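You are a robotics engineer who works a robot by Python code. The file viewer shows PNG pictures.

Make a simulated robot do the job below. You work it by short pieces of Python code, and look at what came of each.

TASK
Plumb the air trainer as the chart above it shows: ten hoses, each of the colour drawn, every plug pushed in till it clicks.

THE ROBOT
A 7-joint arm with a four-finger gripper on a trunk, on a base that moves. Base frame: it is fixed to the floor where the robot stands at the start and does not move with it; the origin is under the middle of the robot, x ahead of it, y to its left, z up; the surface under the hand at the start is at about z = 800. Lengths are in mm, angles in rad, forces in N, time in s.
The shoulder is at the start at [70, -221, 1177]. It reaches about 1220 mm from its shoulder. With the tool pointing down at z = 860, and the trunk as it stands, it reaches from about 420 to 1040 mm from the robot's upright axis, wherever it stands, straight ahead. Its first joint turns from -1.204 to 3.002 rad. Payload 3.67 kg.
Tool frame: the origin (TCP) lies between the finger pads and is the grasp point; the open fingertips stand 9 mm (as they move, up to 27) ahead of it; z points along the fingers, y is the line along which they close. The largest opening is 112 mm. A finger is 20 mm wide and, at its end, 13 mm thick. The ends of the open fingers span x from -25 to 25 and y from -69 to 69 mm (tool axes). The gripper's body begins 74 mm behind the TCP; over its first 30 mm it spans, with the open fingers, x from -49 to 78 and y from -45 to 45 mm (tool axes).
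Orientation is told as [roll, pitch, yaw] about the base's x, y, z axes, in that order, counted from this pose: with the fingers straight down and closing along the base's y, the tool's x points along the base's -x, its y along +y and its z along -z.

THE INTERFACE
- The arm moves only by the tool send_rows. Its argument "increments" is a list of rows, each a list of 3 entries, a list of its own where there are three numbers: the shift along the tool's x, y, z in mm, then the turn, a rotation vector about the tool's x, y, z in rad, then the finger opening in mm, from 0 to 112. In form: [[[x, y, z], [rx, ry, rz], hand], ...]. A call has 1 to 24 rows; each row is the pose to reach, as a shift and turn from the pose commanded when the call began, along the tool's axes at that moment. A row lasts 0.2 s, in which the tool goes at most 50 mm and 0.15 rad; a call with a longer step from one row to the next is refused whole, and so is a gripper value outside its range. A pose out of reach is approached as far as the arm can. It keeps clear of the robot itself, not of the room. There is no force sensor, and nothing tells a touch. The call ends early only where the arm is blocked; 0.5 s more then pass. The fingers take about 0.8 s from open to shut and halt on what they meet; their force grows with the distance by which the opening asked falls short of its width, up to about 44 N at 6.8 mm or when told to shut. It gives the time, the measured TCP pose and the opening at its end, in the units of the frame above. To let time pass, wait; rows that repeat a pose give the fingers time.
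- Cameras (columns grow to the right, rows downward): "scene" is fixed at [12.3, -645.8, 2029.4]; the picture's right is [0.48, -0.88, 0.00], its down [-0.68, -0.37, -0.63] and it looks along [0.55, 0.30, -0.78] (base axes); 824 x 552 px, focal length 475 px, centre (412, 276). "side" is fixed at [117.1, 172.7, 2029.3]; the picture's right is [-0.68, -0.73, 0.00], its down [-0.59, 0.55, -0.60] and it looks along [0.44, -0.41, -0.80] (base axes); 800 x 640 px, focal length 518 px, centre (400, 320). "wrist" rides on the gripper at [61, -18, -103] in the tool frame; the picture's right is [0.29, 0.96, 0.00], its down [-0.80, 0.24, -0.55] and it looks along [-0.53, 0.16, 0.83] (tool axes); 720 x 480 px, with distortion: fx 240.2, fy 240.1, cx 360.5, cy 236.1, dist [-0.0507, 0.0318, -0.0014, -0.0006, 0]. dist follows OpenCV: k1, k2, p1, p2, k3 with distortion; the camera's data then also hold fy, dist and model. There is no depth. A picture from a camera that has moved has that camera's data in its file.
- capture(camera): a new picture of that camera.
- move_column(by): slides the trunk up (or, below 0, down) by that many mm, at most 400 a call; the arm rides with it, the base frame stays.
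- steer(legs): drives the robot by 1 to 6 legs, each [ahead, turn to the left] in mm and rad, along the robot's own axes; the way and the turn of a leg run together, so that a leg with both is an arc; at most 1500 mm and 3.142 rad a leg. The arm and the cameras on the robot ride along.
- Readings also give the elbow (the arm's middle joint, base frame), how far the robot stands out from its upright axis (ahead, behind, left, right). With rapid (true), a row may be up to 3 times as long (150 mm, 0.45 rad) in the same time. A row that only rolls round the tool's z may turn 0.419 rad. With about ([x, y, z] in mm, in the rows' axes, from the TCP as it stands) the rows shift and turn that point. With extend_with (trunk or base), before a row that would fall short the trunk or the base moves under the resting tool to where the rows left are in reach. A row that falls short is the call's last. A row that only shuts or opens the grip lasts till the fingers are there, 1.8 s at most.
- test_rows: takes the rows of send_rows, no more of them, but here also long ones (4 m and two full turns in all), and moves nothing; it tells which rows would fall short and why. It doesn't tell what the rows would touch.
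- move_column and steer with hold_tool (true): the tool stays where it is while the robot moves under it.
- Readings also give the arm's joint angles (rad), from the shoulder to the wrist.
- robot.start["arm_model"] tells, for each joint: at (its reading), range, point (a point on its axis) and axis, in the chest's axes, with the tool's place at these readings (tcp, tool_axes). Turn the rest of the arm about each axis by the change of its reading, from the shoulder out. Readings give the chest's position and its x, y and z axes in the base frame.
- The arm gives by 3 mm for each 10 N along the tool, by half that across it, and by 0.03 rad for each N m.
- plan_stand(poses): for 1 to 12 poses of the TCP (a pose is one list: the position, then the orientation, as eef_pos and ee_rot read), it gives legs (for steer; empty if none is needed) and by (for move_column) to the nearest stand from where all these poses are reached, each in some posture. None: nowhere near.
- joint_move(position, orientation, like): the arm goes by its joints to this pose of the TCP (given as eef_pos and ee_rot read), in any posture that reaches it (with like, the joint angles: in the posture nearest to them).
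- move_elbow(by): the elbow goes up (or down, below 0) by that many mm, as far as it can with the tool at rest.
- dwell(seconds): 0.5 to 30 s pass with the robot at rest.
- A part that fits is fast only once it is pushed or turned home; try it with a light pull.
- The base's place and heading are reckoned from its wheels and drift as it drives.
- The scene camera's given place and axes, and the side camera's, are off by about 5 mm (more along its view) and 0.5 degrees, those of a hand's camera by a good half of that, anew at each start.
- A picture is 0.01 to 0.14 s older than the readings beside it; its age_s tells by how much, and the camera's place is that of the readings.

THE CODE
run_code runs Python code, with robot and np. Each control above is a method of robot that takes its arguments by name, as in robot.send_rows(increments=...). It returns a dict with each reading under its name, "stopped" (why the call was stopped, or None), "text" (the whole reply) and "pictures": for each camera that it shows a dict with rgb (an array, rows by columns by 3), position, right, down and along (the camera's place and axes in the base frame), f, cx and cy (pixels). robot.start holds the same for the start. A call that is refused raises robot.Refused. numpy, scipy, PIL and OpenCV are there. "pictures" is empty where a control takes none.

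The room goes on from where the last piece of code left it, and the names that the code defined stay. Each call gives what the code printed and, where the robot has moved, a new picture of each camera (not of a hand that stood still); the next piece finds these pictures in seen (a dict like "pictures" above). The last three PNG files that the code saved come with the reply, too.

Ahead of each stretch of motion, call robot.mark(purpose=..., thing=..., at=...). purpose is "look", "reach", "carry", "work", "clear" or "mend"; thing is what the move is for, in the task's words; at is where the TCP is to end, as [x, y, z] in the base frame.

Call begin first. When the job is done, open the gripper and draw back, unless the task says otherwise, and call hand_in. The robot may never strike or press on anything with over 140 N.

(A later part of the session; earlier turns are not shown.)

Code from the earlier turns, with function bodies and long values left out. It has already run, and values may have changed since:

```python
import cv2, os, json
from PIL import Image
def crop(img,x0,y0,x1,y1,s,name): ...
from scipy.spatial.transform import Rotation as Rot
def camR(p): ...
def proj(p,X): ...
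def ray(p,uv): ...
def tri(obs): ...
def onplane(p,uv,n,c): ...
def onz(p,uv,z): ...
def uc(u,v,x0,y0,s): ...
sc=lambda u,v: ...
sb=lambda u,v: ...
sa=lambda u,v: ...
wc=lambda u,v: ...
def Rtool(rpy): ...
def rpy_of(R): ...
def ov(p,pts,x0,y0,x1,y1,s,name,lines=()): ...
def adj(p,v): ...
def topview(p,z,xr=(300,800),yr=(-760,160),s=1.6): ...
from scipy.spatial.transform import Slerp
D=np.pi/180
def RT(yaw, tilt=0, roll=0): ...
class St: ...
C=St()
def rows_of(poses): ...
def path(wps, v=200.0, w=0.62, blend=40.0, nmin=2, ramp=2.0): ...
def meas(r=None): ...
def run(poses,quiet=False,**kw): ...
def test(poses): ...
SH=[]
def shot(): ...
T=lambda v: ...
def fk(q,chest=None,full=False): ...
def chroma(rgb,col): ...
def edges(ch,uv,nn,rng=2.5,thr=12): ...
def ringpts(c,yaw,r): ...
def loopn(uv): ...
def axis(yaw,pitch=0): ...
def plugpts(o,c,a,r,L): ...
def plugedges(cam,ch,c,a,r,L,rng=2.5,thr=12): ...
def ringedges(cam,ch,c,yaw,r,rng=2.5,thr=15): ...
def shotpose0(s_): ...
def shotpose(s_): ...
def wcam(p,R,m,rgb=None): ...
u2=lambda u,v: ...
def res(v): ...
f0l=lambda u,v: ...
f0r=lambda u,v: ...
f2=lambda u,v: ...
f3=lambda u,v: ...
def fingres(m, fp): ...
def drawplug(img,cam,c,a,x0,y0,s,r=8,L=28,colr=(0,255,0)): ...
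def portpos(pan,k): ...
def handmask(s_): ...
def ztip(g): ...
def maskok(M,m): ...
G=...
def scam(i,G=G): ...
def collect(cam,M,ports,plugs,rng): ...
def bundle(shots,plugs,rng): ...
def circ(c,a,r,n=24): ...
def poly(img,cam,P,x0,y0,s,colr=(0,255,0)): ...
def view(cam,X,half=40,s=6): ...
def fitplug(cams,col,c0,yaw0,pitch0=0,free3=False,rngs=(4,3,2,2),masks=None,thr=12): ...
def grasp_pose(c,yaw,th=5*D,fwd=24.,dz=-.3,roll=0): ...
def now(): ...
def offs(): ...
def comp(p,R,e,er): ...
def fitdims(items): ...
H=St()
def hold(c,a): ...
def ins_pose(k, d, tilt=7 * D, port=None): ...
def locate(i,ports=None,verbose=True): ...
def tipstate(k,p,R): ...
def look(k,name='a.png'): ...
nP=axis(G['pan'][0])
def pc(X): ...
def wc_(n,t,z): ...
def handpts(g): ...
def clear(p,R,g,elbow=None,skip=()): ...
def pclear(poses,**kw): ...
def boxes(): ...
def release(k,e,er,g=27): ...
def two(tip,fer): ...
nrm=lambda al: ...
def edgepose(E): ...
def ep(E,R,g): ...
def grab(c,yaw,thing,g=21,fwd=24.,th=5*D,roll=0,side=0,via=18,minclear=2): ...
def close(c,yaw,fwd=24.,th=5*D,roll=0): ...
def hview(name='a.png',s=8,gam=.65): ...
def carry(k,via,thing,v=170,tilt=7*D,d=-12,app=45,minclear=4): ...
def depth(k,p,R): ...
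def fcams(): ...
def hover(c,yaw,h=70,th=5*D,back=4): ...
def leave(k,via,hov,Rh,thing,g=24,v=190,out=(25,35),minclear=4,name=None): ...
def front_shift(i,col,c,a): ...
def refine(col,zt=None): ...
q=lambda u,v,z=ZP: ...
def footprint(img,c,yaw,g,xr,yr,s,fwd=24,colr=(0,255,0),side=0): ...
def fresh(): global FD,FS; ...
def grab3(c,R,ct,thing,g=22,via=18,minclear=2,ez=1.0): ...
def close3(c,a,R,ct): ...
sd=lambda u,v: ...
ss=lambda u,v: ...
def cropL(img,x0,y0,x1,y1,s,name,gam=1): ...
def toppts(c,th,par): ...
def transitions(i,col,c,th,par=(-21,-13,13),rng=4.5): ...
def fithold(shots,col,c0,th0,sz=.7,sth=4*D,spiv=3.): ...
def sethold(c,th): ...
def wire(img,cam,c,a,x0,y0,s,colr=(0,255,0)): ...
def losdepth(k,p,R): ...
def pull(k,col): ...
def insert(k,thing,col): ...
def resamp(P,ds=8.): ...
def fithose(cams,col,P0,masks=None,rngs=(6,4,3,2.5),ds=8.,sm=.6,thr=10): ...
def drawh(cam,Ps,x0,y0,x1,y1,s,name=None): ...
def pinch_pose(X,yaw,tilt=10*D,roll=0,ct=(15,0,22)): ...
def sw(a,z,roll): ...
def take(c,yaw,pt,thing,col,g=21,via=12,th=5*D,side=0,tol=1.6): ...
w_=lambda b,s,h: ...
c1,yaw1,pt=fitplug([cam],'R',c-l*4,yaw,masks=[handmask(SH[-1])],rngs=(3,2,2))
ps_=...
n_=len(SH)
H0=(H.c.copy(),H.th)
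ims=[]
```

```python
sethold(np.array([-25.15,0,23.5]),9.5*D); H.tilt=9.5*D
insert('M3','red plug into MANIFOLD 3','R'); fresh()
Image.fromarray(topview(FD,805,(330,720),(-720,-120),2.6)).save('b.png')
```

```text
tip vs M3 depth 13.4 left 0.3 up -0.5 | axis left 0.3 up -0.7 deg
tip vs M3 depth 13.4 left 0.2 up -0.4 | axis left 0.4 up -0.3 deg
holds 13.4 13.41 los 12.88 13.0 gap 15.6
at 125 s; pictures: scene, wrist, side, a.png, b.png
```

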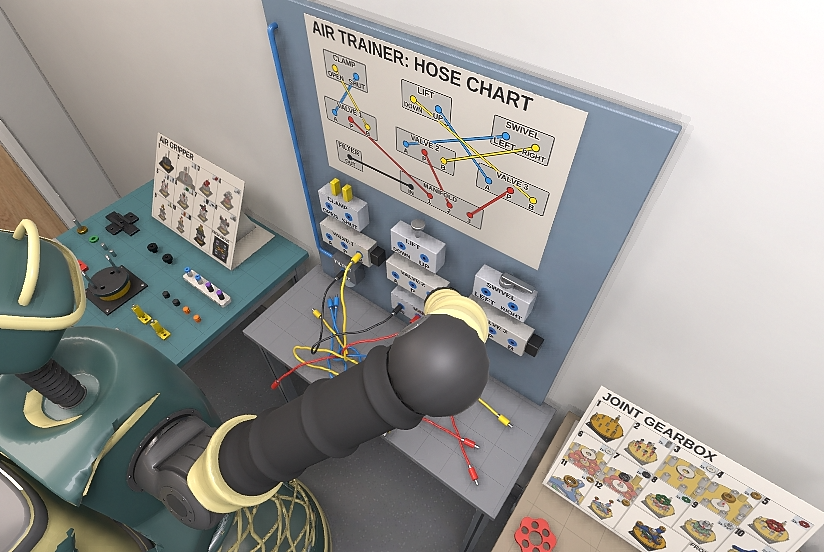

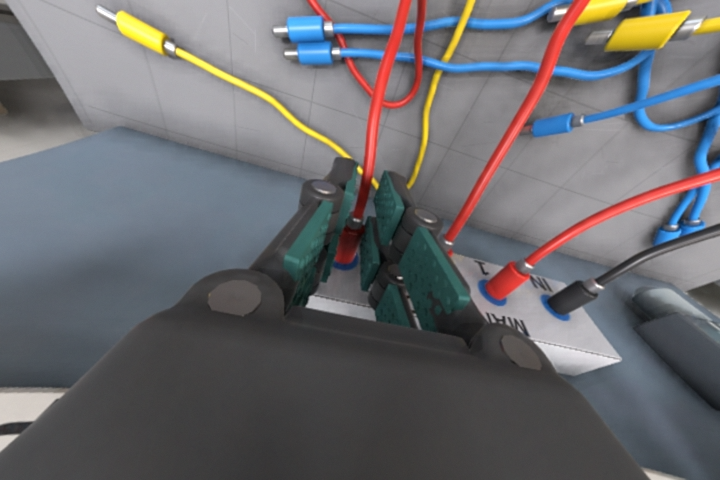

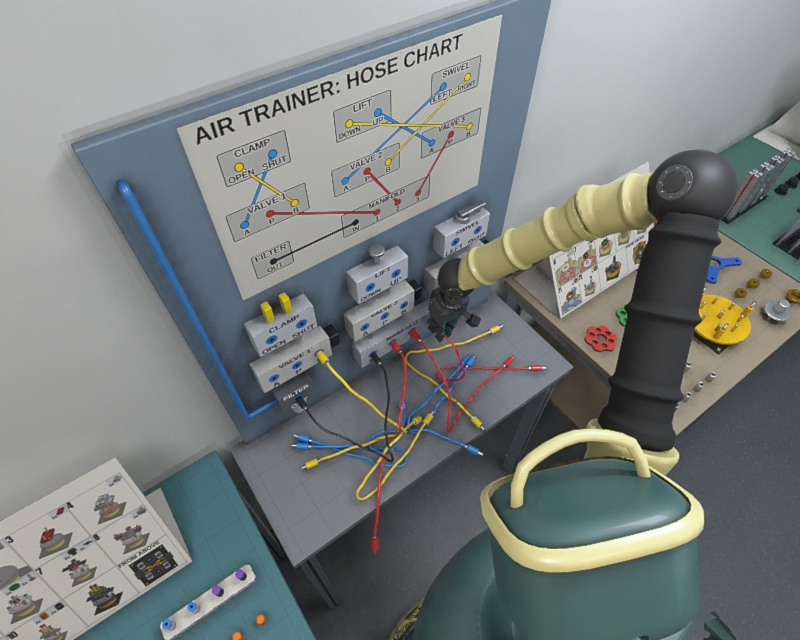

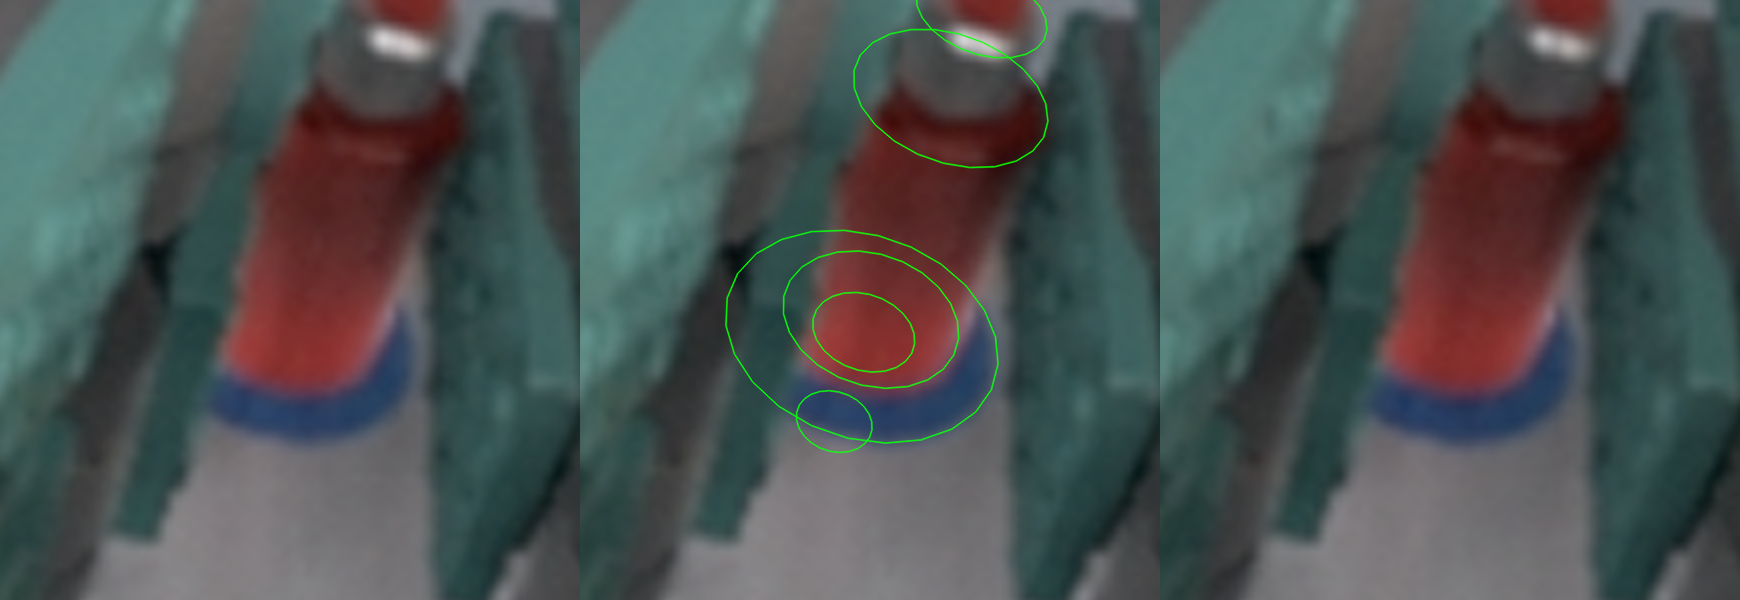

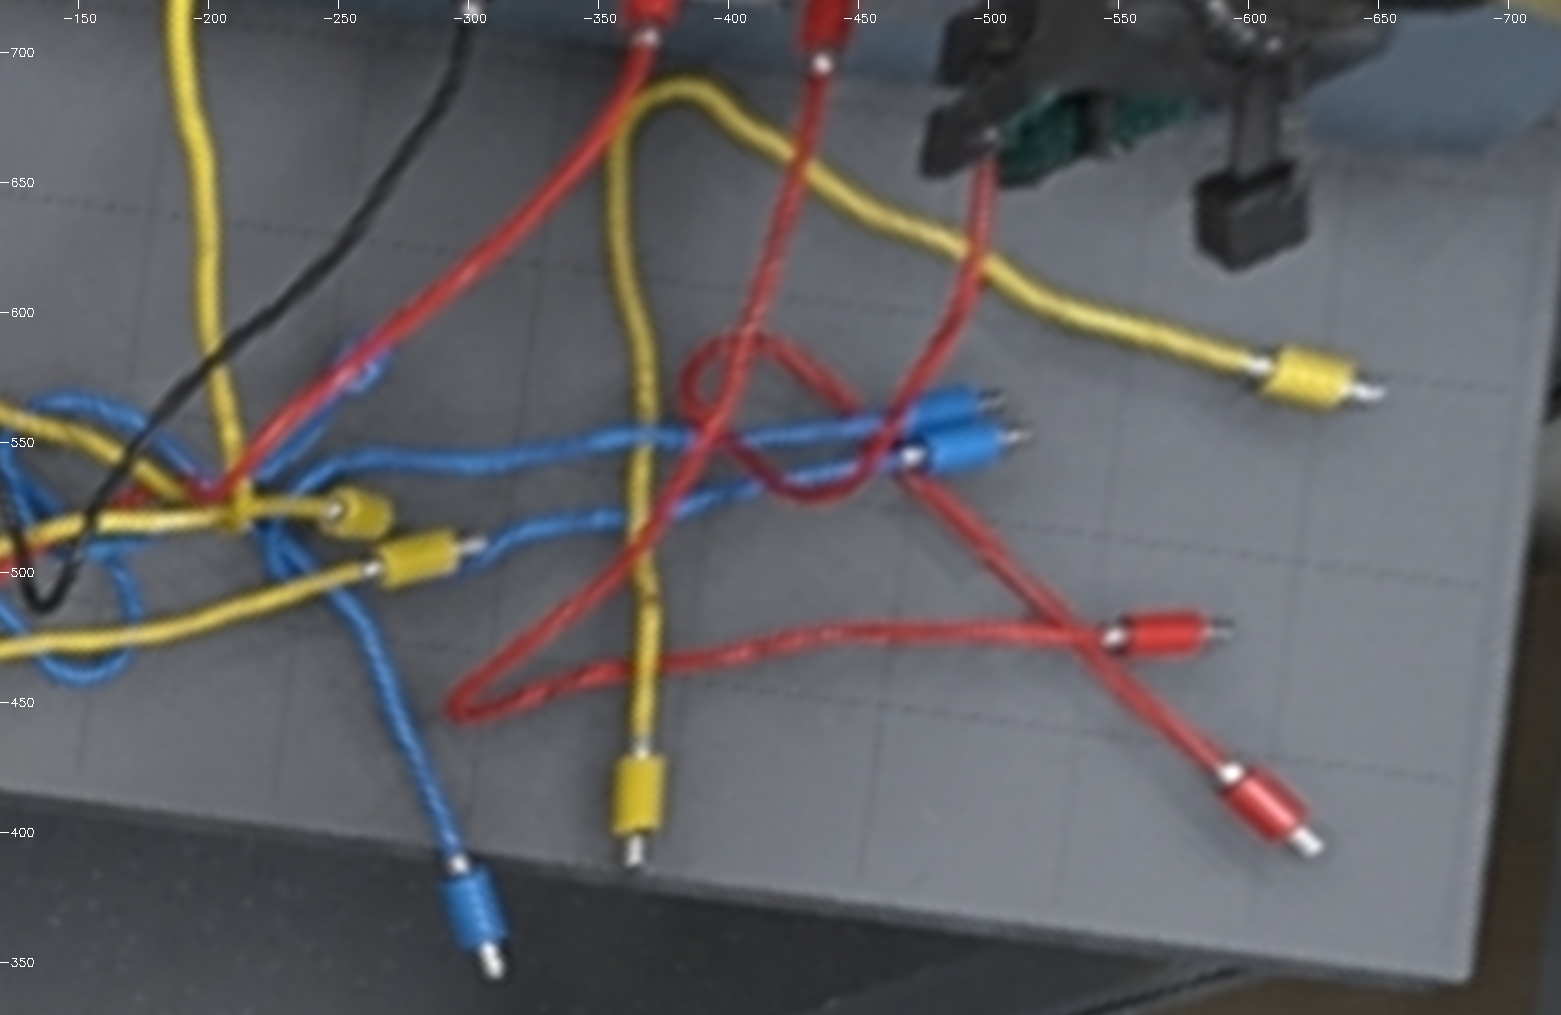

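```python
KN=np.array([500,-185,860.]); cand=[]
for i in range(len(SH)):
    if SH[i]['r']['time']<70: continue
    cam=scam(i); u=proj(cam,KN); v=KN-cam['position']
    print(i,SH[i]['r']['time'],np.round(cam['position']),np.round(u),round(np.linalg.norm(v)), round(v@cam['along']))
```

```text
Traceback (most recent call last):
  File "code85", line 3, in <module>
    if SH[i]['r']['time']<70: continue
       ~~~~~~~~~~^^^^^^^^
KeyError: 'time'
at 125 s; pictures: none, as the robot has not moved
```

```python
for i in range(len(SH)):
    if SH[i]['last']['time']<50: continue
    cam=scam(i); u=proj(cam,KN); v=KN-cam['position']
    print(i,SH[i]['last']['time'],np.round(cam['position']),np.round(u),round(np.linalg.norm(v)), round(v@cam['along']))
```

```text
25 51.4 [ 592.  -44. 1067.] [ -334. -1067.] 267 93
26 52.1 [ 591.  -45. 1065.] [ -405. -1211.] 265 90
27 56.2 [ 599. -226.  991.] [594. 139.] 170 116
28 57.6 [ 603. -210.  939.] [767. 151.] 132 70
29 58.4 [ 603. -212.  941.] [741. 164.] 134 73
30 61.9 [ 553. -125. 1228.] [383.  33.] 376 285
31 64.6 [ 564.  -72. 1142.] [ 14617. -33709.] 310 56
32 67.7 [ 560.   47. 1178.] [-23224045.  51094181.] 399 -17
33 72.3 [ 550. -113. 1181.] [ 303. -116.] 333 191
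34 74.1 [ 575. -118. 1185.] [ 308. -185.] 340 179
35 76.5 [ 573. -118. 1182.] [ 306. -208.] 337 173
36 80.1 [ 503. -192. 1185.] [360. 112.] 325 288
37 83.0 [ 478. -410. 1131.] [568. 123.] 353 249
38 84.9 [ 420. -407.  939.] [715. 329.] 249 140
39 85.5 [ 420. -406.  936.] [717. 332.] 247 138
40 88.4 [ 582. -617.  931.] [463. 464.] 445 305
41 94.7 [ 520. -466.  995.] [  460594. -2232178.] 312 25
42 96.3 [ 509. -464.  952.] [-3385371. 14762507.] 294 -16
43 97.4 [ 509. -465.  952.] [-3414906. 14872186.] 295 -16
44 98.7 [ 520. -457.  960.] [-935940. 2645526.] 291 -22
45 100.8 [ 505. -484.  951.] [-416. 2113.] 313 -101
46 101.8 [ 499. -482.  929.] [-143. 1237.] 305 -114
47 102.4 [ 499. -480.  928.] [-140. 1230.] 303 -113
48 105.7 [ 515. -368. 1052.] [734.   8.] 266 137
49 107.5 [ 536. -369. 1056.] [843. -86.] 271 125
50 108.5 [ 534. -369. 1054.] [ 870. -101.] 270 122
51 113.9 [ 455. -483.  974.] [1346. 4546.] 322 -88
52 115.7 [ 436. -494.  929.] [511. 996.] 323 -134
53 116.4 [ 441. -499.  929.] [ 570. 1025.] 327 -134
54 120.1 [ 466. -411. 1108.] [ 795. -104.] 337 158
55 121.8 [ 514. -426. 1064.] [759.  64.] 316 164
56 123.7 [ 535. -430. 1062.] [902. -21.] 319 145
57 124.5 [ 534. -430. 1061.] [911. -23.] 319 144
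at 125 s; pictures: none, as the robot has not moved
```

```python
def rect(cam,X,half=80,px=700,up=None):
    # pinhole view aimed at X, half-width in mm at X
    v=X-cam['position']; L=np.linalg.norm(v); v=v/L
    up=np.array([0,0,1.]) if up is None else np.array(up,float)
    if abs(v@up)>.9: up=np.array([1.,0,0])
    r=np.cross(v,up); r/=np.linalg.norm(r); d=np.cross(v,r); g=(np.arange(px)+.5-px/2)/(px/2)*half
    A,B=np.meshgrid(g,g); P=X+A.ravel()[:,None]*r+B.ravel()[:,None]*d; uv=proj(cam,P)
    bad=(P-cam['position'])@cam['along']<.25*np.linalg.norm(P-cam['position'],axis=1); uv[bad]=-9
    img=cv2.remap(cam['rgb'],uv[:,0].reshape(px,px).astype('f4'),uv[:,1].reshape(px,px).astype('f4'),cv2.INTER_CUBIC)
    return img,(lambda u,w: proj(cam,X+((u+.5-px/2)*r+(w+.5-px/2)*d)/(px/2)*half)),(lambda Q:(lambda W:np.stack([W@r,W@d],-1)/(W@v)[...,None]*L/half*px/2+px/2-.5)(np.array(Q)-cam['position']))
K0=np.array([510,-195,850.])
Image.fromarray(np.hstack([rect(scam(i),K0,110,800)[0] for i in(36,37)])).save('a.png')
Image.fromarray(np.hstack([rect(scam(i),K0,110,800)[0] for i in(38,55)])).save('b.png')
Image.fromarray(np.hstack([rect(FS,K0,110,800)[0],rect(FD,K0,110,800)[0]])).save('c.png')
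```

```text
at 125 s; pictures: a.png, b.png, c.png
```

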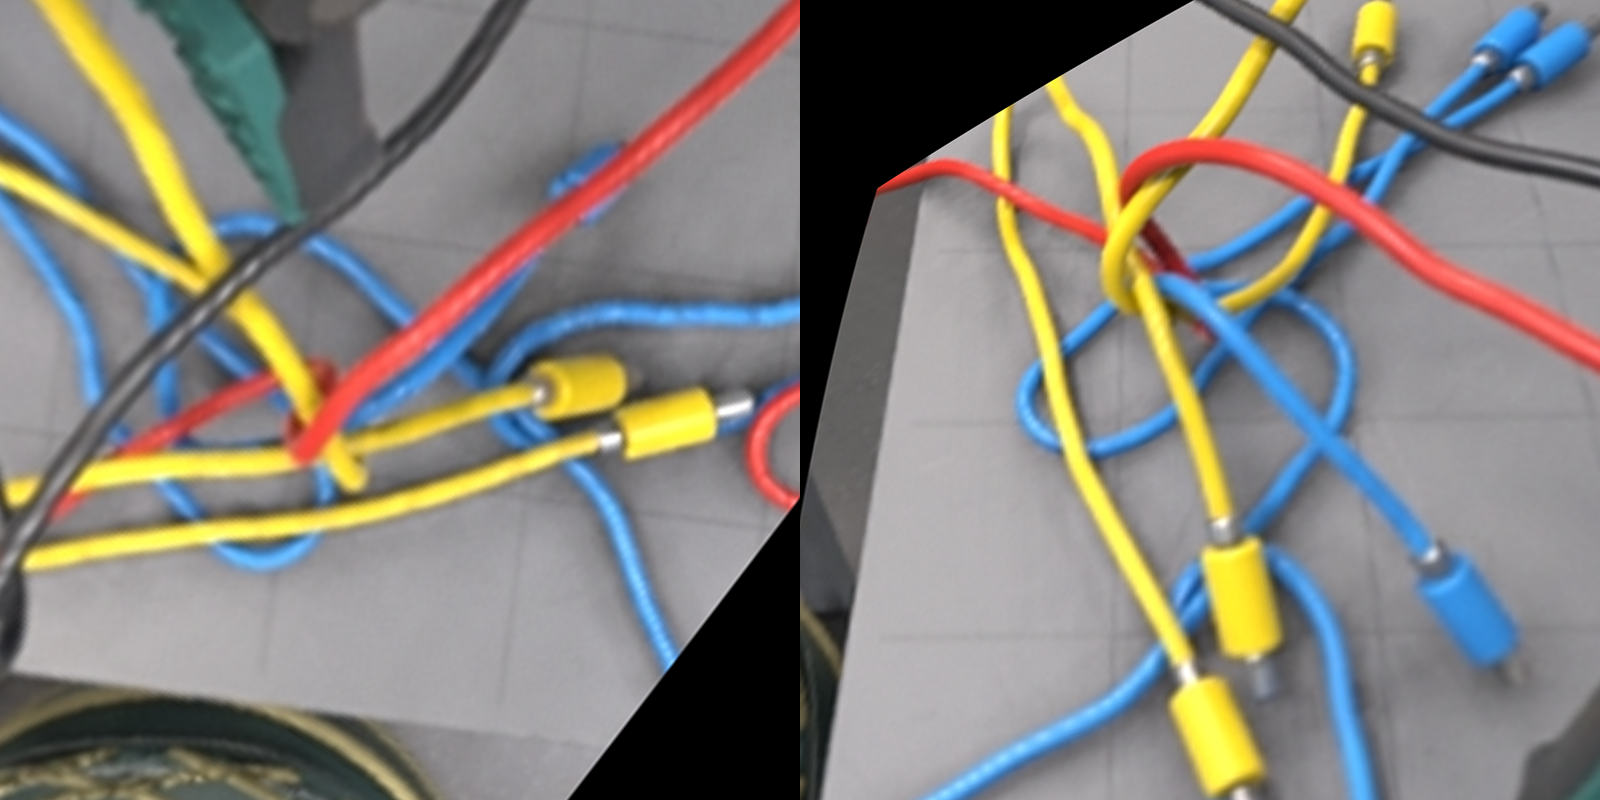

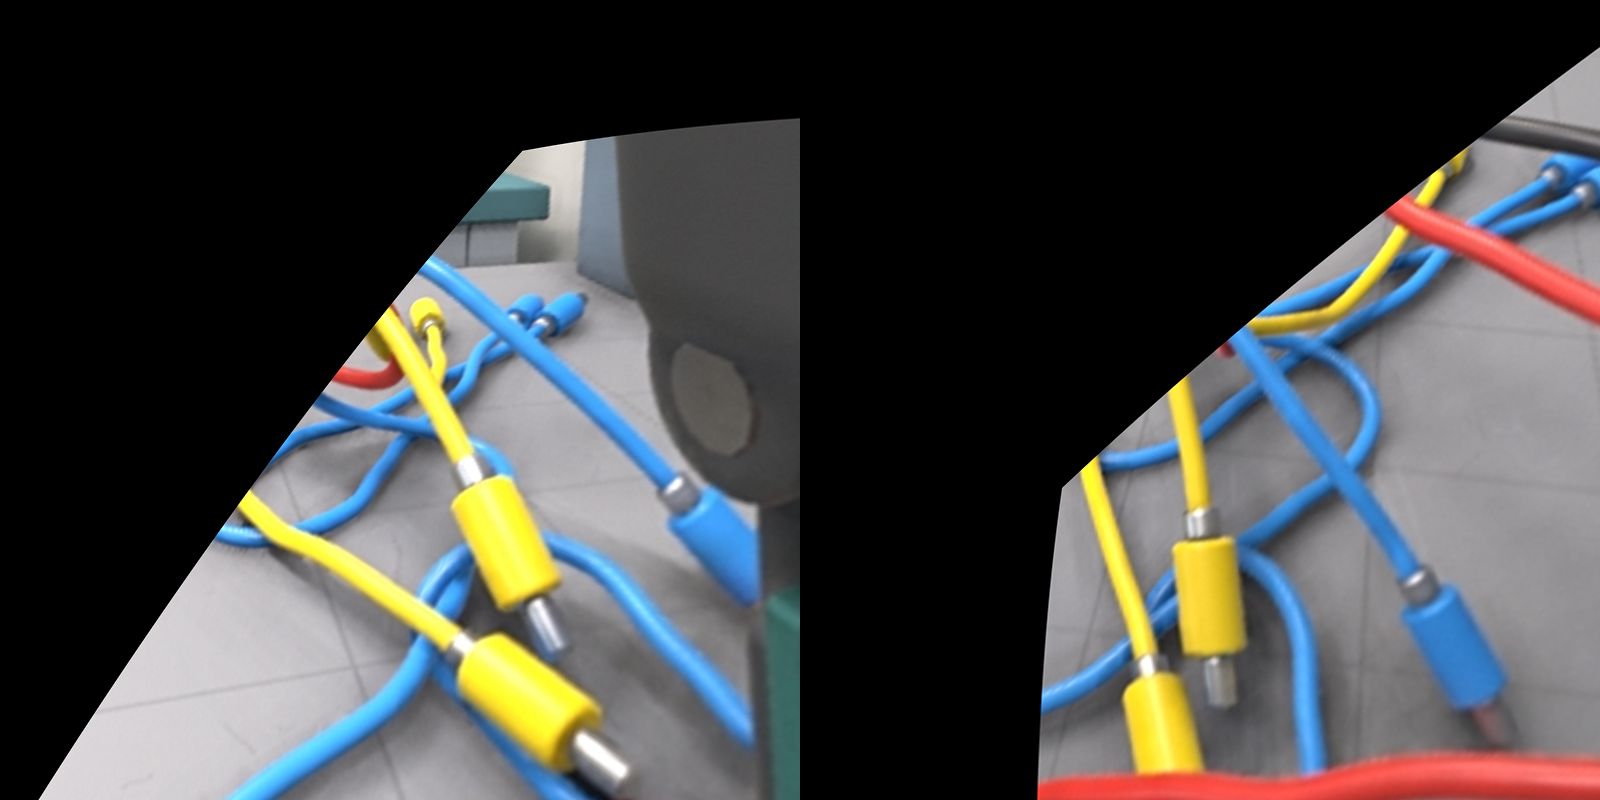

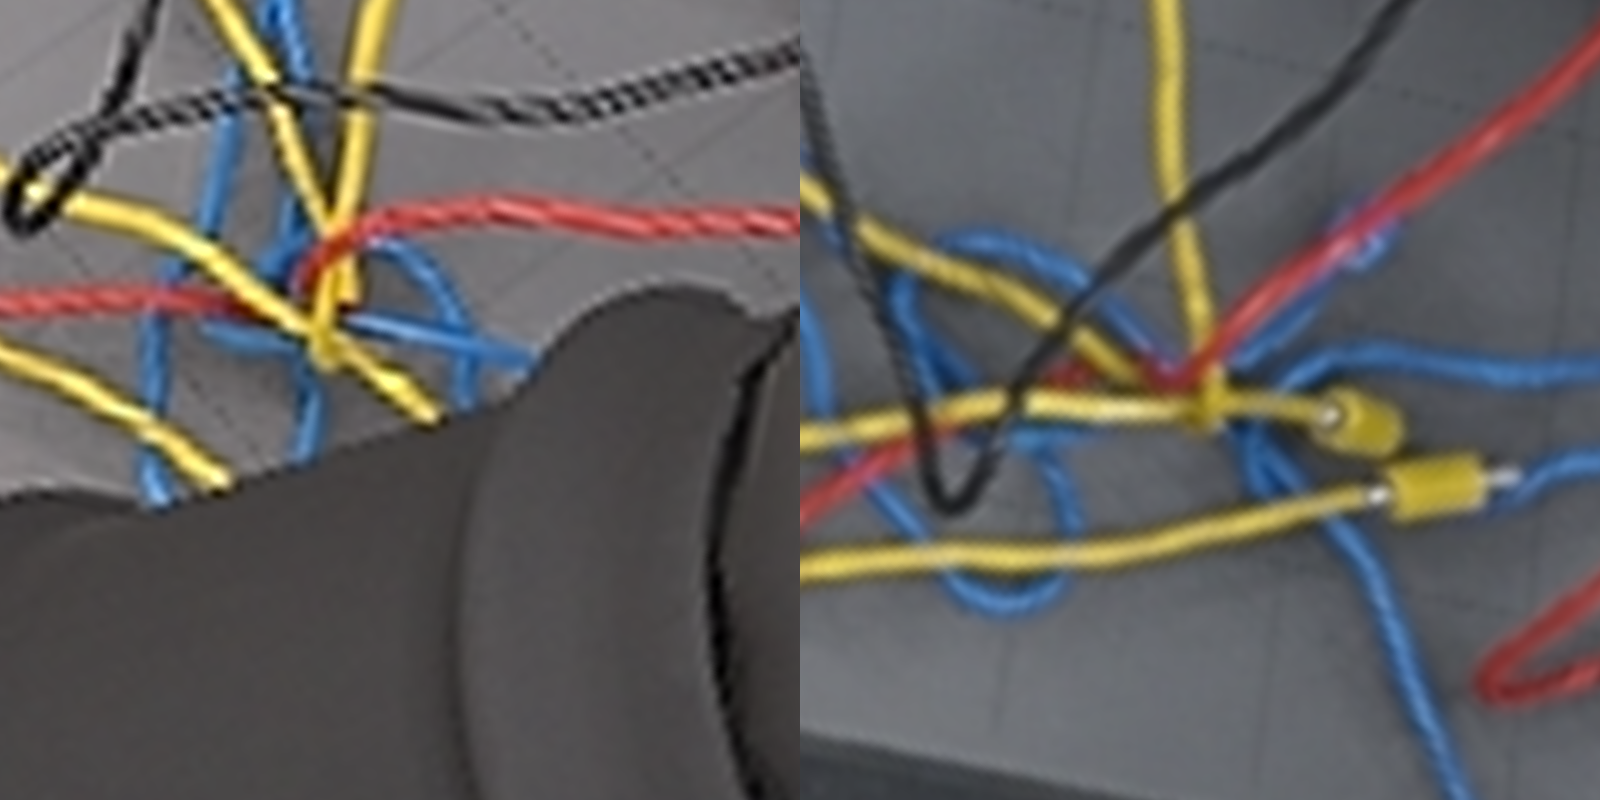

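```python
K0=np.array([510,-195,850.])
V={i:rect(scam(i),K0,110,800) for i in(36,37,38,55)}; V['D']=rect(FD,K0,110,800); V['S']=rect(FS,K0,110,800)
cm=lambda i: FD if i=='D' else FS if i=='S' else scam(i)
def T(*obs):
    r=tri([(cm(i),V[i][1](u,v)) for i,u,v in obs]); return r[0] if isinstance(r,tuple) else r
fY2a=T((36,540,395),(37,421,528),(38,470,470),(55,402,522)); tY2a=T((37,466,695),(38,555,645),(55,422,703))
fY2b=T((36,608,440),(37,384,672),(38,458,648),(55,352,665)); tY2b=T((36,750,403),(38,622,775))
fB2a=T((37,633,555),(38,678,490),(55,617,582)); tB2a=T((37,718,677),(55,700,738),(36,625,148))
apx=T((36,352,478),(37,311,272),('D',405,420),('S',322,358))
for n,x in dict(fY2a=fY2a,tY2a=tY2a,fY2b=fY2b,tY2b=tY2b,fB2a=fB2a,tB2a=tB2a,apx=apx).items(): print(n,x)
print(np.linalg.norm(fY2a-tY2a),np.linalg.norm(fY2b-tY2b),np.linalg.norm(fB2a-tB2a))
K1=np.array([470,-60,840.])
Image.fromarray(np.hstack([rect(c_,K1,130,560)[0] for c_ in(scam(36),FS,FD)])).save('a.png')
```

```text
fY2a [ 511.01 -234.45  845.3 ]
tY2a [ 516.58 -268.5   816.43]
fY2b [ 497.78 -258.14  814.99]
tY2b [ 509.57 -302.55  812.87]
fB2a [ 565.68 -244.7   834.56]
tB2a [ 589.56 -266.8   799.66]
apx [ 489.81 -184.01  890.52]
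44.9924744755512 45.99739889467445 47.71687457431178
at 125 s; pictures: a.png
```

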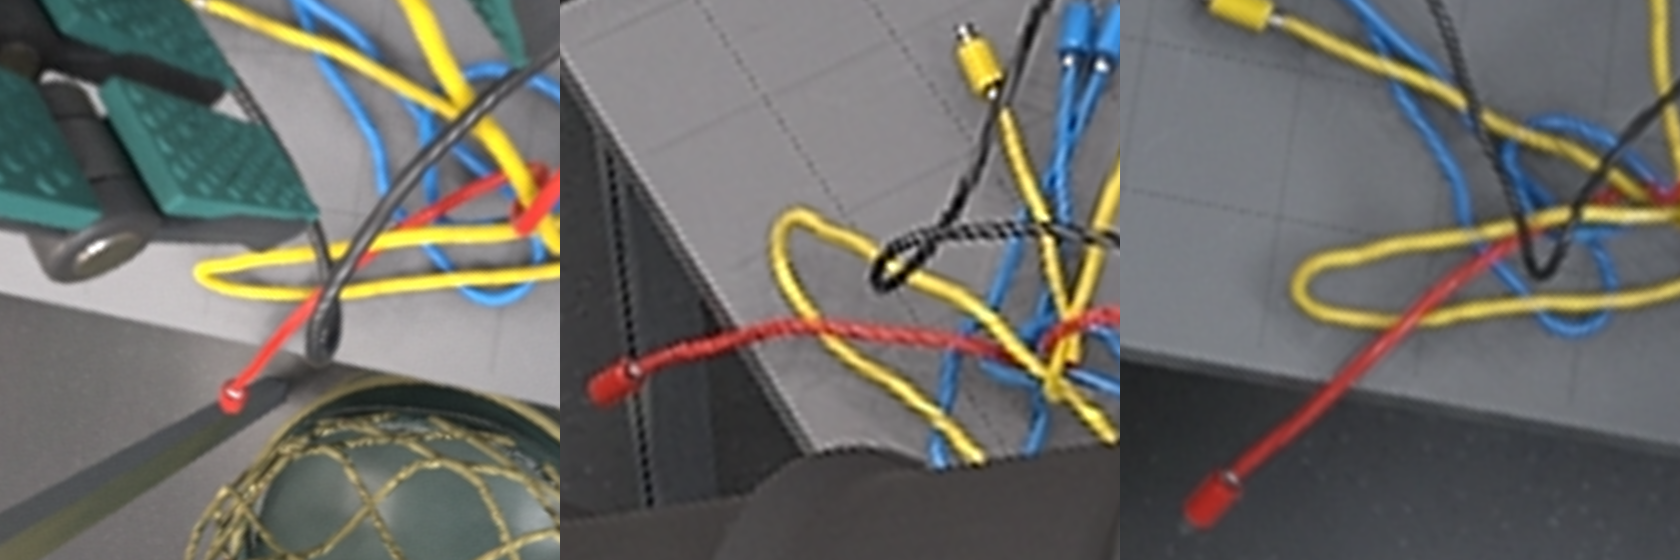

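```python
ids=[36,37,38,55]; cams=[scam(i) for i in ids]+[FS,FD]; mk=[handmask(SH[i]) for i in ids]+[None,None]
hY2a=fithose(cams,'Y',[(510,-228,849),(503,-200,868),(497,-170,880),(492,-120,880),(483,-70,868),(472,-30,855),(468,-8,845)],mk,rngs=(10,8,5,3,2))
hY2b=fithose(cams,'Y',[(496,-250,815),(482,-200,810),(470,-150,808),(462,-100,806),(457,-50,808),(460,-20,815)],mk,rngs=(8,5,3,2))
hR1f=fithose(cams,'R',[(512,-170,838),(497,-135,845),(478,-100,845),(450,-60,835),(420,-30,822),(392,-5,806)],mk,rngs=(10,8,5,3,2))
hR1u=fithose(cams,'R',[(630,-300,946),(600,-282,940),(560,-240,930),(525,-205,922),(503,-180,910)],mk,rngs=(12,8,5,3,2))
hY1u=fithose(cams,'Y',[(625,-115,1055),(590,-130,1005),(550,-152,960),(515,-172,920),(497,-180,900)],mk,rngs=(12,8,5,3,2))
hY1l=fithose(cams,'Y',[(500,-180,866),(520,-165,850),(545,-130,832),(575,-80,818),(603,-25,810)],mk,rngs=(12,8,5,3,2))
hB2a=fithose(cams,'B',[(561,-240,840),(540,-215,858),(520,-192,868),(508,-172,866)],mk,rngs=(10,8,5,3,2))
for nm in 'hY2a hY2b hR1f hR1u hY1u hY1l hB2a'.split(): print(nm,np.round(globals()[nm][::2]).astype(int).tolist())
def rdraw(cam,X,half,px,Ps):
    img,_,f=rect(cam,X,half,px)
    for P in Ps:
        for u in f(P): cv2.circle(img,(int(u[0]),int(u[1])),2,(0,255,0),-1)
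    return img
AL=[hY2a,hY2b,hR1f,hR1u,hY1u,hY1l,hB2a]; K2=np.array([505,-140,870.])
Image.fromarray(np.vstack([np.hstack([rdraw(c_,K2,150,700,AL) for c_ in cs]) for cs in((cams[0],cams[1]),(FS,FD))])).save('a.png')
```

```text
hose Y N 31 seen [23, 22, 5, 4, 27, 30] len 243
hose Y N 30 seen [29, 29, 12, 9, 19, 30] len 236
hose R N 28 seen [25, 19, 4, 1, 26, 26] len 218
hose R N 24 seen [24, 15, 0, 14, 15, 23] len 192
hose Y N 27 seen [22, 10, 0, 0, 23, 27] len 214
hose Y N 26 seen [25, 20, 21, 20, 18, 24] len 201
hose B N 13 seen [12, 12, 6, 8, 7, 10] len 115
hY2a [[510, -230, 851], [507, -218, 862], [504, -204, 870], [500, -190, 877], [496, -175, 882], [494, -159, 884], [493, -142, 885], [492, -127, 883], [489, -112, 878], [486, -97, 872], [484, -82, 867], [482, -67, 862], [481, -52, 856], [479, -38, 849], [476, -25, 840], [471, -14, 829]]
hY2b [[496, -250, 814], [491, -234, 815], [486, -219, 815], [481, -203, 814], [477, -188, 812], [474, -172, 811], [472, -156, 812], [470, -139, 813], [469, -123, 813], [466, -107, 811], [463, -91, 808], [460, -76, 806], [459, -60, 806], [459, -44, 809], [461, -28, 813]]
hR1f [[518, -173, 848], [513, -154, 843], [506, -137, 840], [498, -123, 836], [490, -110, 833], [482, -99, 828], [473, -87, 824], [464, -76, 822], [453, -65, 821], [442, -54, 818], [433, -45, 811], [425, -36, 801], [417, -26, 791], [409, -17, 780]]
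hR1u [[628, -302, 948], [614, -296, 947], [601, -287, 944], [589, -277, 942], [577, -266, 941], [567, -254, 940], [557, -242, 939], [546, -228, 939], [537, -215, 938], [527, -204, 931], [519, -195, 918], [512, -185, 903]]
hY1u [[624, -116, 1056], [610, -118, 1046], [597, -120, 1036], [586, -125, 1024], [579, -131, 1012], [572, -138, 999], [565, -144, 985], [556, -148, 972], [546, -152, 959], [536, -157, 947], [526, -163, 935], [516, -170, 924], [505, -176, 914], [492, -183, 906]]
hY1l [[500, -176, 869], [512, -169, 862], [523, -162, 853], [532, -154, 844], [539, -142, 835], [547, -130, 827], [555, -117, 821], [564, -103, 818], [572, -89, 817], [579, -75, 817], [585, -60, 816], [591, -45, 813], [598, -31, 810]]
hB2a [[560, -249, 848], [551, -237, 855], [541, -227, 863], [531, -217, 873], [520, -205, 883], [507, -189, 890], [494, -170, 895]]
at 125 s; pictures: a.png
```

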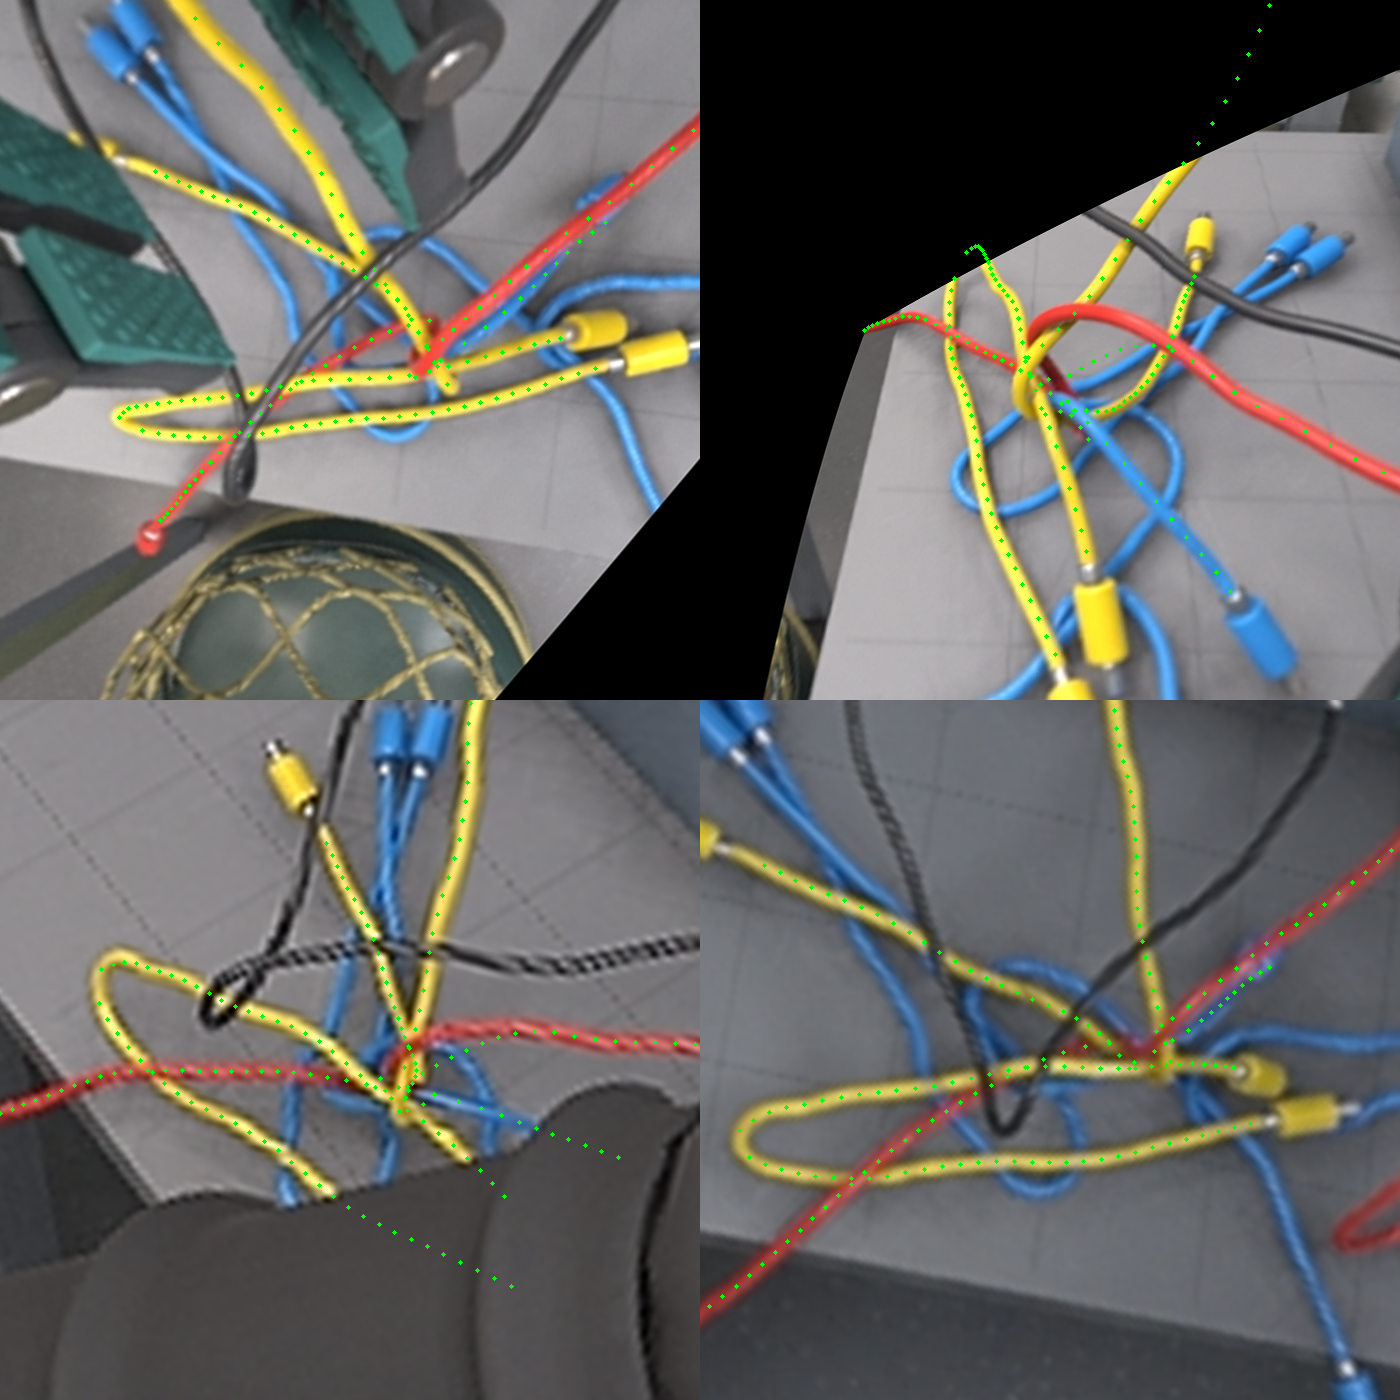

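```python
fresh()
ids=[36,37]; cams=[scam(i) for i in ids]+[FS,FD]; mk=[handmask(SH[i]) for i in ids]+[None,None]
fer=lambda k: portpos(G['pan'],k)-nP*36
hKr=fithose(cams,'K',[fer('IN'),(600,-228,955),(550,-180,972),(500,-135,990),(466,-112,996)],mk,rngs=(12,8,5,3))
hKl=fithose(cams,'K',[fer('OUT'),(620,-40,952),(560,-65,965),(500,-92,975),(466,-106,980)],mk,rngs=(12,8,5,3))
ids=[54,55,57]; cams2=[scam(i) for i in ids]+[FS,FD]; mk2=[handmask(SH[i]) for i in ids]+[None,None]
hR2a=fithose(cams2,'R',[fer('M2'),(580,-355,942),(530,-342,915),(485,-320,870),(447,-293,822)],mk2,rngs=(14,10,5,3))
hR3c=fithose([scam(57),FS,FD],'R',[fer('M3'),(570,-418,942),(525,-412,915),(508,-402,875),(528,-392,840),(565,-385,815)],[handmask(SH[57]),None,None],rngs=(14,10,5,3))
for nm in 'hKr hKl hR2a hR3c'.split(): print(nm,np.round(globals()[nm][::3]).astype(int).tolist())
OB=dict(Kr=hKr,Kl=hKl,R2a=hR2a,R3c=hR3c,R1u=hR1u,Y1u=hY1u,R1f=hR1f,Y2b=hY2b,Y1l=hY1l,R1d=resamp([(512,-185,925),(500,-174,912),(504,-170,890),(514,-174,860),(520,-176,848)]))
def bdist(Q,lo,hi):
    dd=np.maximum(np.array(lo)-Q,Q-np.array(hi)); return np.linalg.norm(np.maximum(dd,0),axis=1)+np.minimum(dd.max(1),0)
def cdist(Q,a,b,r):
    a=np.array(a,float);b=np.array(b,float); u=np.clip((Q-a)@(b-a)/((b-a)@(b-a)+1e-9),0,1); return np.linalg.norm(Q-a-u[:,None]*(b-a),axis=1)-r
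def hdist(Q,g):
    A=Q.copy(); A[:,1]=np.abs(A[:,1]); h=g/2
    return dict(tip=bdist(A,(-25,h,-8),(25,h+13,ztip(g))),knuckle=bdist(A,(-25,h,-36),(25,h+23,-8)),prox=bdist(A,(-25,h,-74),(25,max(38,h+23),-36)),body=bdist(A,(-28,0,-140),(28,45,-74)),bulge=bdist(A,(-49,0,-136),(0,17,-103)),
      cam=np.minimum(cdist(Q,(68,-21,-113),(68,-21,-113),19),cdist(Q,(25,-8,-128),(66,-20,-128),9)),neck=cdist(Q,(0,0,-150),(0,0,-190),38),ball=cdist(Q,(0,0,-221.5),(0,0,-221.5),52))
def hclear(p,R,g,obs=None,skip=()):
    best=(1e9,)
    for k,P in (obs or OB).items():
        if k in skip: continue
        for nm,d in hdist((P-p)@R,g).items():
            if d.min()-3<best[0]: best=(round(float(d.min()-3),1),nm,k)
    return best
def phclear(ps,**kw): return min(hclear(*q,**kw)+(i,) for i,q in enumerate(ps))
def Rax(b,lean,roll):
    # tool -x along b turned by lean (lean>0: hand leans to the camera side), rolled about b
    b=np.array(b,float)/np.linalg.norm(b); return Rot.from_rotvec(b*roll).as_matrix()@RT(np.arctan2(b[1],b[0]),np.arcsin(b[2])+lean)
PK=np.array([498,-180,885.])
for X in([493,-142,885],[492,-127,883]):
  for lean in(-10,-25,-40):
    for roll in(-40,-55):
        R=Rax((-.07,1,0),lean*D,roll*D); p=np.array(X)-R@[-17,0,21]; cam=wcam(p,R,G['m'],SH[-1]['pic']['rgb']); cam2=wcam(p+[0,75,10],R,G['m'],SH[-1]['pic']['rgb'])
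        print(X,lean,roll,hclear(p,R,24),hclear(p+[0,75,10],R,6),np.round(proj(cam,PK)),np.round(proj(cam2,PK)))
```

```text
hose K N 30 seen [21, 11, 10, 30] len 242
hose K N 29 seen [12, 0, 18, 21] len 247
hose R N 31 seen [23, 15, 14, 0, 31] len 246
hose R N 31 seen [23, 0, 28] len 230
hKr [[645, -242, 946], [621, -238, 945], [599, -224, 942], [578, -211, 944], [561, -198, 959], [547, -184, 975], [531, -167, 978], [514, -149, 973], [498, -131, 972], [479, -117, 975]]
hKl [[670, -43, 946], [647, -36, 945], [622, -37, 940], [598, -45, 933], [575, -57, 926], [552, -70, 922], [530, -85, 925], [509, -98, 936], [490, -106, 952], [469, -109, 970]]
hR2a [[628, -364, 947], [604, -361, 944], [581, -357, 938], [559, -353, 931], [537, -349, 922], [515, -344, 910], [496, -336, 895], [481, -329, 877], [470, -318, 858], [460, -305, 838], [450, -293, 819]]
hR3c [[619, -425, 951], [596, -423, 944], [574, -424, 936], [555, -424, 925], [540, -421, 910], [527, -418, 893], [514, -415, 876], [512, -408, 857], [524, -401, 837], [542, -395, 820], [561, -387, 806]]
[493, -142, 885] -10 -40 (-9.2, 'tip', 'R1d') (4.1, 'knuckle', 'Kl') [366. 171.] [431.  24.]
[493, -142, 885] -10 -55 (-7.4, 'tip', 'R1d') (9.1, 'prox', 'Kl') [366. 171.] [435.  22.]
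[493, -142, 885] -25 -40 (-9.2, 'tip', 'R1d') (11.0, 'knuckle', 'Kl') [364. 171.] [412.  55.]
[493, -142, 885] -25 -55 (-4.9, 'tip', 'R1d') (19.1, 'knuckle', 'Kl') [365. 172.] [415.  53.]
[493, -142, 885] -40 -40 (-4.6, 'prox', 'Kl') (16.5, 'tip', 'Kl') [361. 176.] [397.  86.]
[493, -142, 885] -40 -55 (3.3, 'tip', 'R1d') (22.8, 'tip', 'Kl') [362. 176.] [400.  84.]
[492, -127, 883] -10 -40 (-3.3, 'prox', 'Kl') (14.1, 'knuckle', 'Kl') [372. 144.] [444. -22.]
[492, -127, 883] -10 -55 (-0.6, 'tip', 'R1d') (21.2, 'knuckle', 'Kl') [372. 143.] [447. -24.]
[492, -127, 883] -25 -40 (-3.3, 'prox', 'Kl') (21.9, 'tip', 'Kl') [369. 146.] [419.  26.]
[492, -127, 883] -25 -55 (2.7, 'tip', 'R1d') (25.2, 'tip', 'Kl') [369. 146.] [421.  24.]
[492, -127, 883] -40 -40 (-2.6, 'prox', 'Kl') (22.3, 'tip', 'Kl') [365. 153.] [400.  66.]
[492, -127, 883] -40 -55 (12.1, 'tip', 'R1d') (28.0, 'tip', 'Kl') [365. 153.] [402.  64.]
at 125 s; pictures: none, as the robot has not moved
```

```python
OB['Kr']=resamp([fer('IN'),(600,-226,952),(550,-182,970),(500,-134,985),(462,-110,996),(455,-108,980)]); OB['Kl']=resamp([fer('OUT'),(620,-40,950),(560,-65,955),(500,-92,962),(460,-106,972)])
Rp=Rax((-.07,1,0),-35*D,-55*D); XP=np.array([492,-127,883.]); pp=XP-Rp@[-17,0,21]; pre=pp-Rp[:,2]*55
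print(pp,pre,Rp[:,2])
sl=Slerp([0,1],Rot.from_matrix([C.R,Rp])); print(Rot.from_matrix(C.R.T@Rp).magnitude()/D)
via=[(np.array([505,-375,1030.]),sl(.15).as_matrix()),(np.array([410,-220,1000.]),sl(.6).as_matrix()),(np.array([385,-115,935.]),sl(.92).as_matrix())]
test([(a_,b_,24) for a_,b_ in via]+[(pre,Rp,24),(pp,Rp,24),(pp+[-5,80,10],Rp,24),(pp+[-10,150,10],Rp,24)])
ps_=path([(C.p-nP*25+[0,0,35],C.R,27)]+[(a_,b_,24) for a_,b_ in via]+[(pre,Rp,24)],v=190); print(len(ps_),phclear(ps_[3:]),pclear(ps_[2:],skip=('plugM3',)))
print(C.last['text'])
```

```text
[ 470.11 -130.42  898.46] [ 431.09 -101.53  924.3 ] [ 0.71 -0.53 -0.47]
98.00770938904934
would fall short: row 2, 3, 4, 5, 6, 7 (row 2: joint 1, 4 at its end (1 is at the shoulder); short by 151.0 mm and 0.628 rad; the last pose is in reach with the trunk moved by 50.0 mm; with extend_with the robot looks for a place from which the rows are in reach)
17 (19.1, 'knuckle', 'Kl', 13) (61.1, 'tip', 'plugM2', 0)
time: 124.5
eef_pos: [612.6, -423.2, 966.9]
ee_rot: [0.0, -0.161, -0.124]
finger_gap: 15.6
joint angles: [2.726, 0.661, -0.054, 2.147, -1.138, -0.586, 0.733]
elbow: [268.0, -541.2, 1538.3]
joints allow a turn about the tool's z of: [4.189, -3.84]
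trunk travel left (down, up): [-625.0, 215.0]
robot x, y, heading: [2.7, 0.3, -0.002]
stands out: [648.0, 280.0, 300.0, 636.0]
chest position: [1.0, -0.1, 1177.6]
chest axes: [[1.0, 0.0006, -0.0009], [-0.0006, 1.0, 0.0007], [0.0009, -0.0007, 1.0]]
at 125 s; pictures: scene, wrist, side
```

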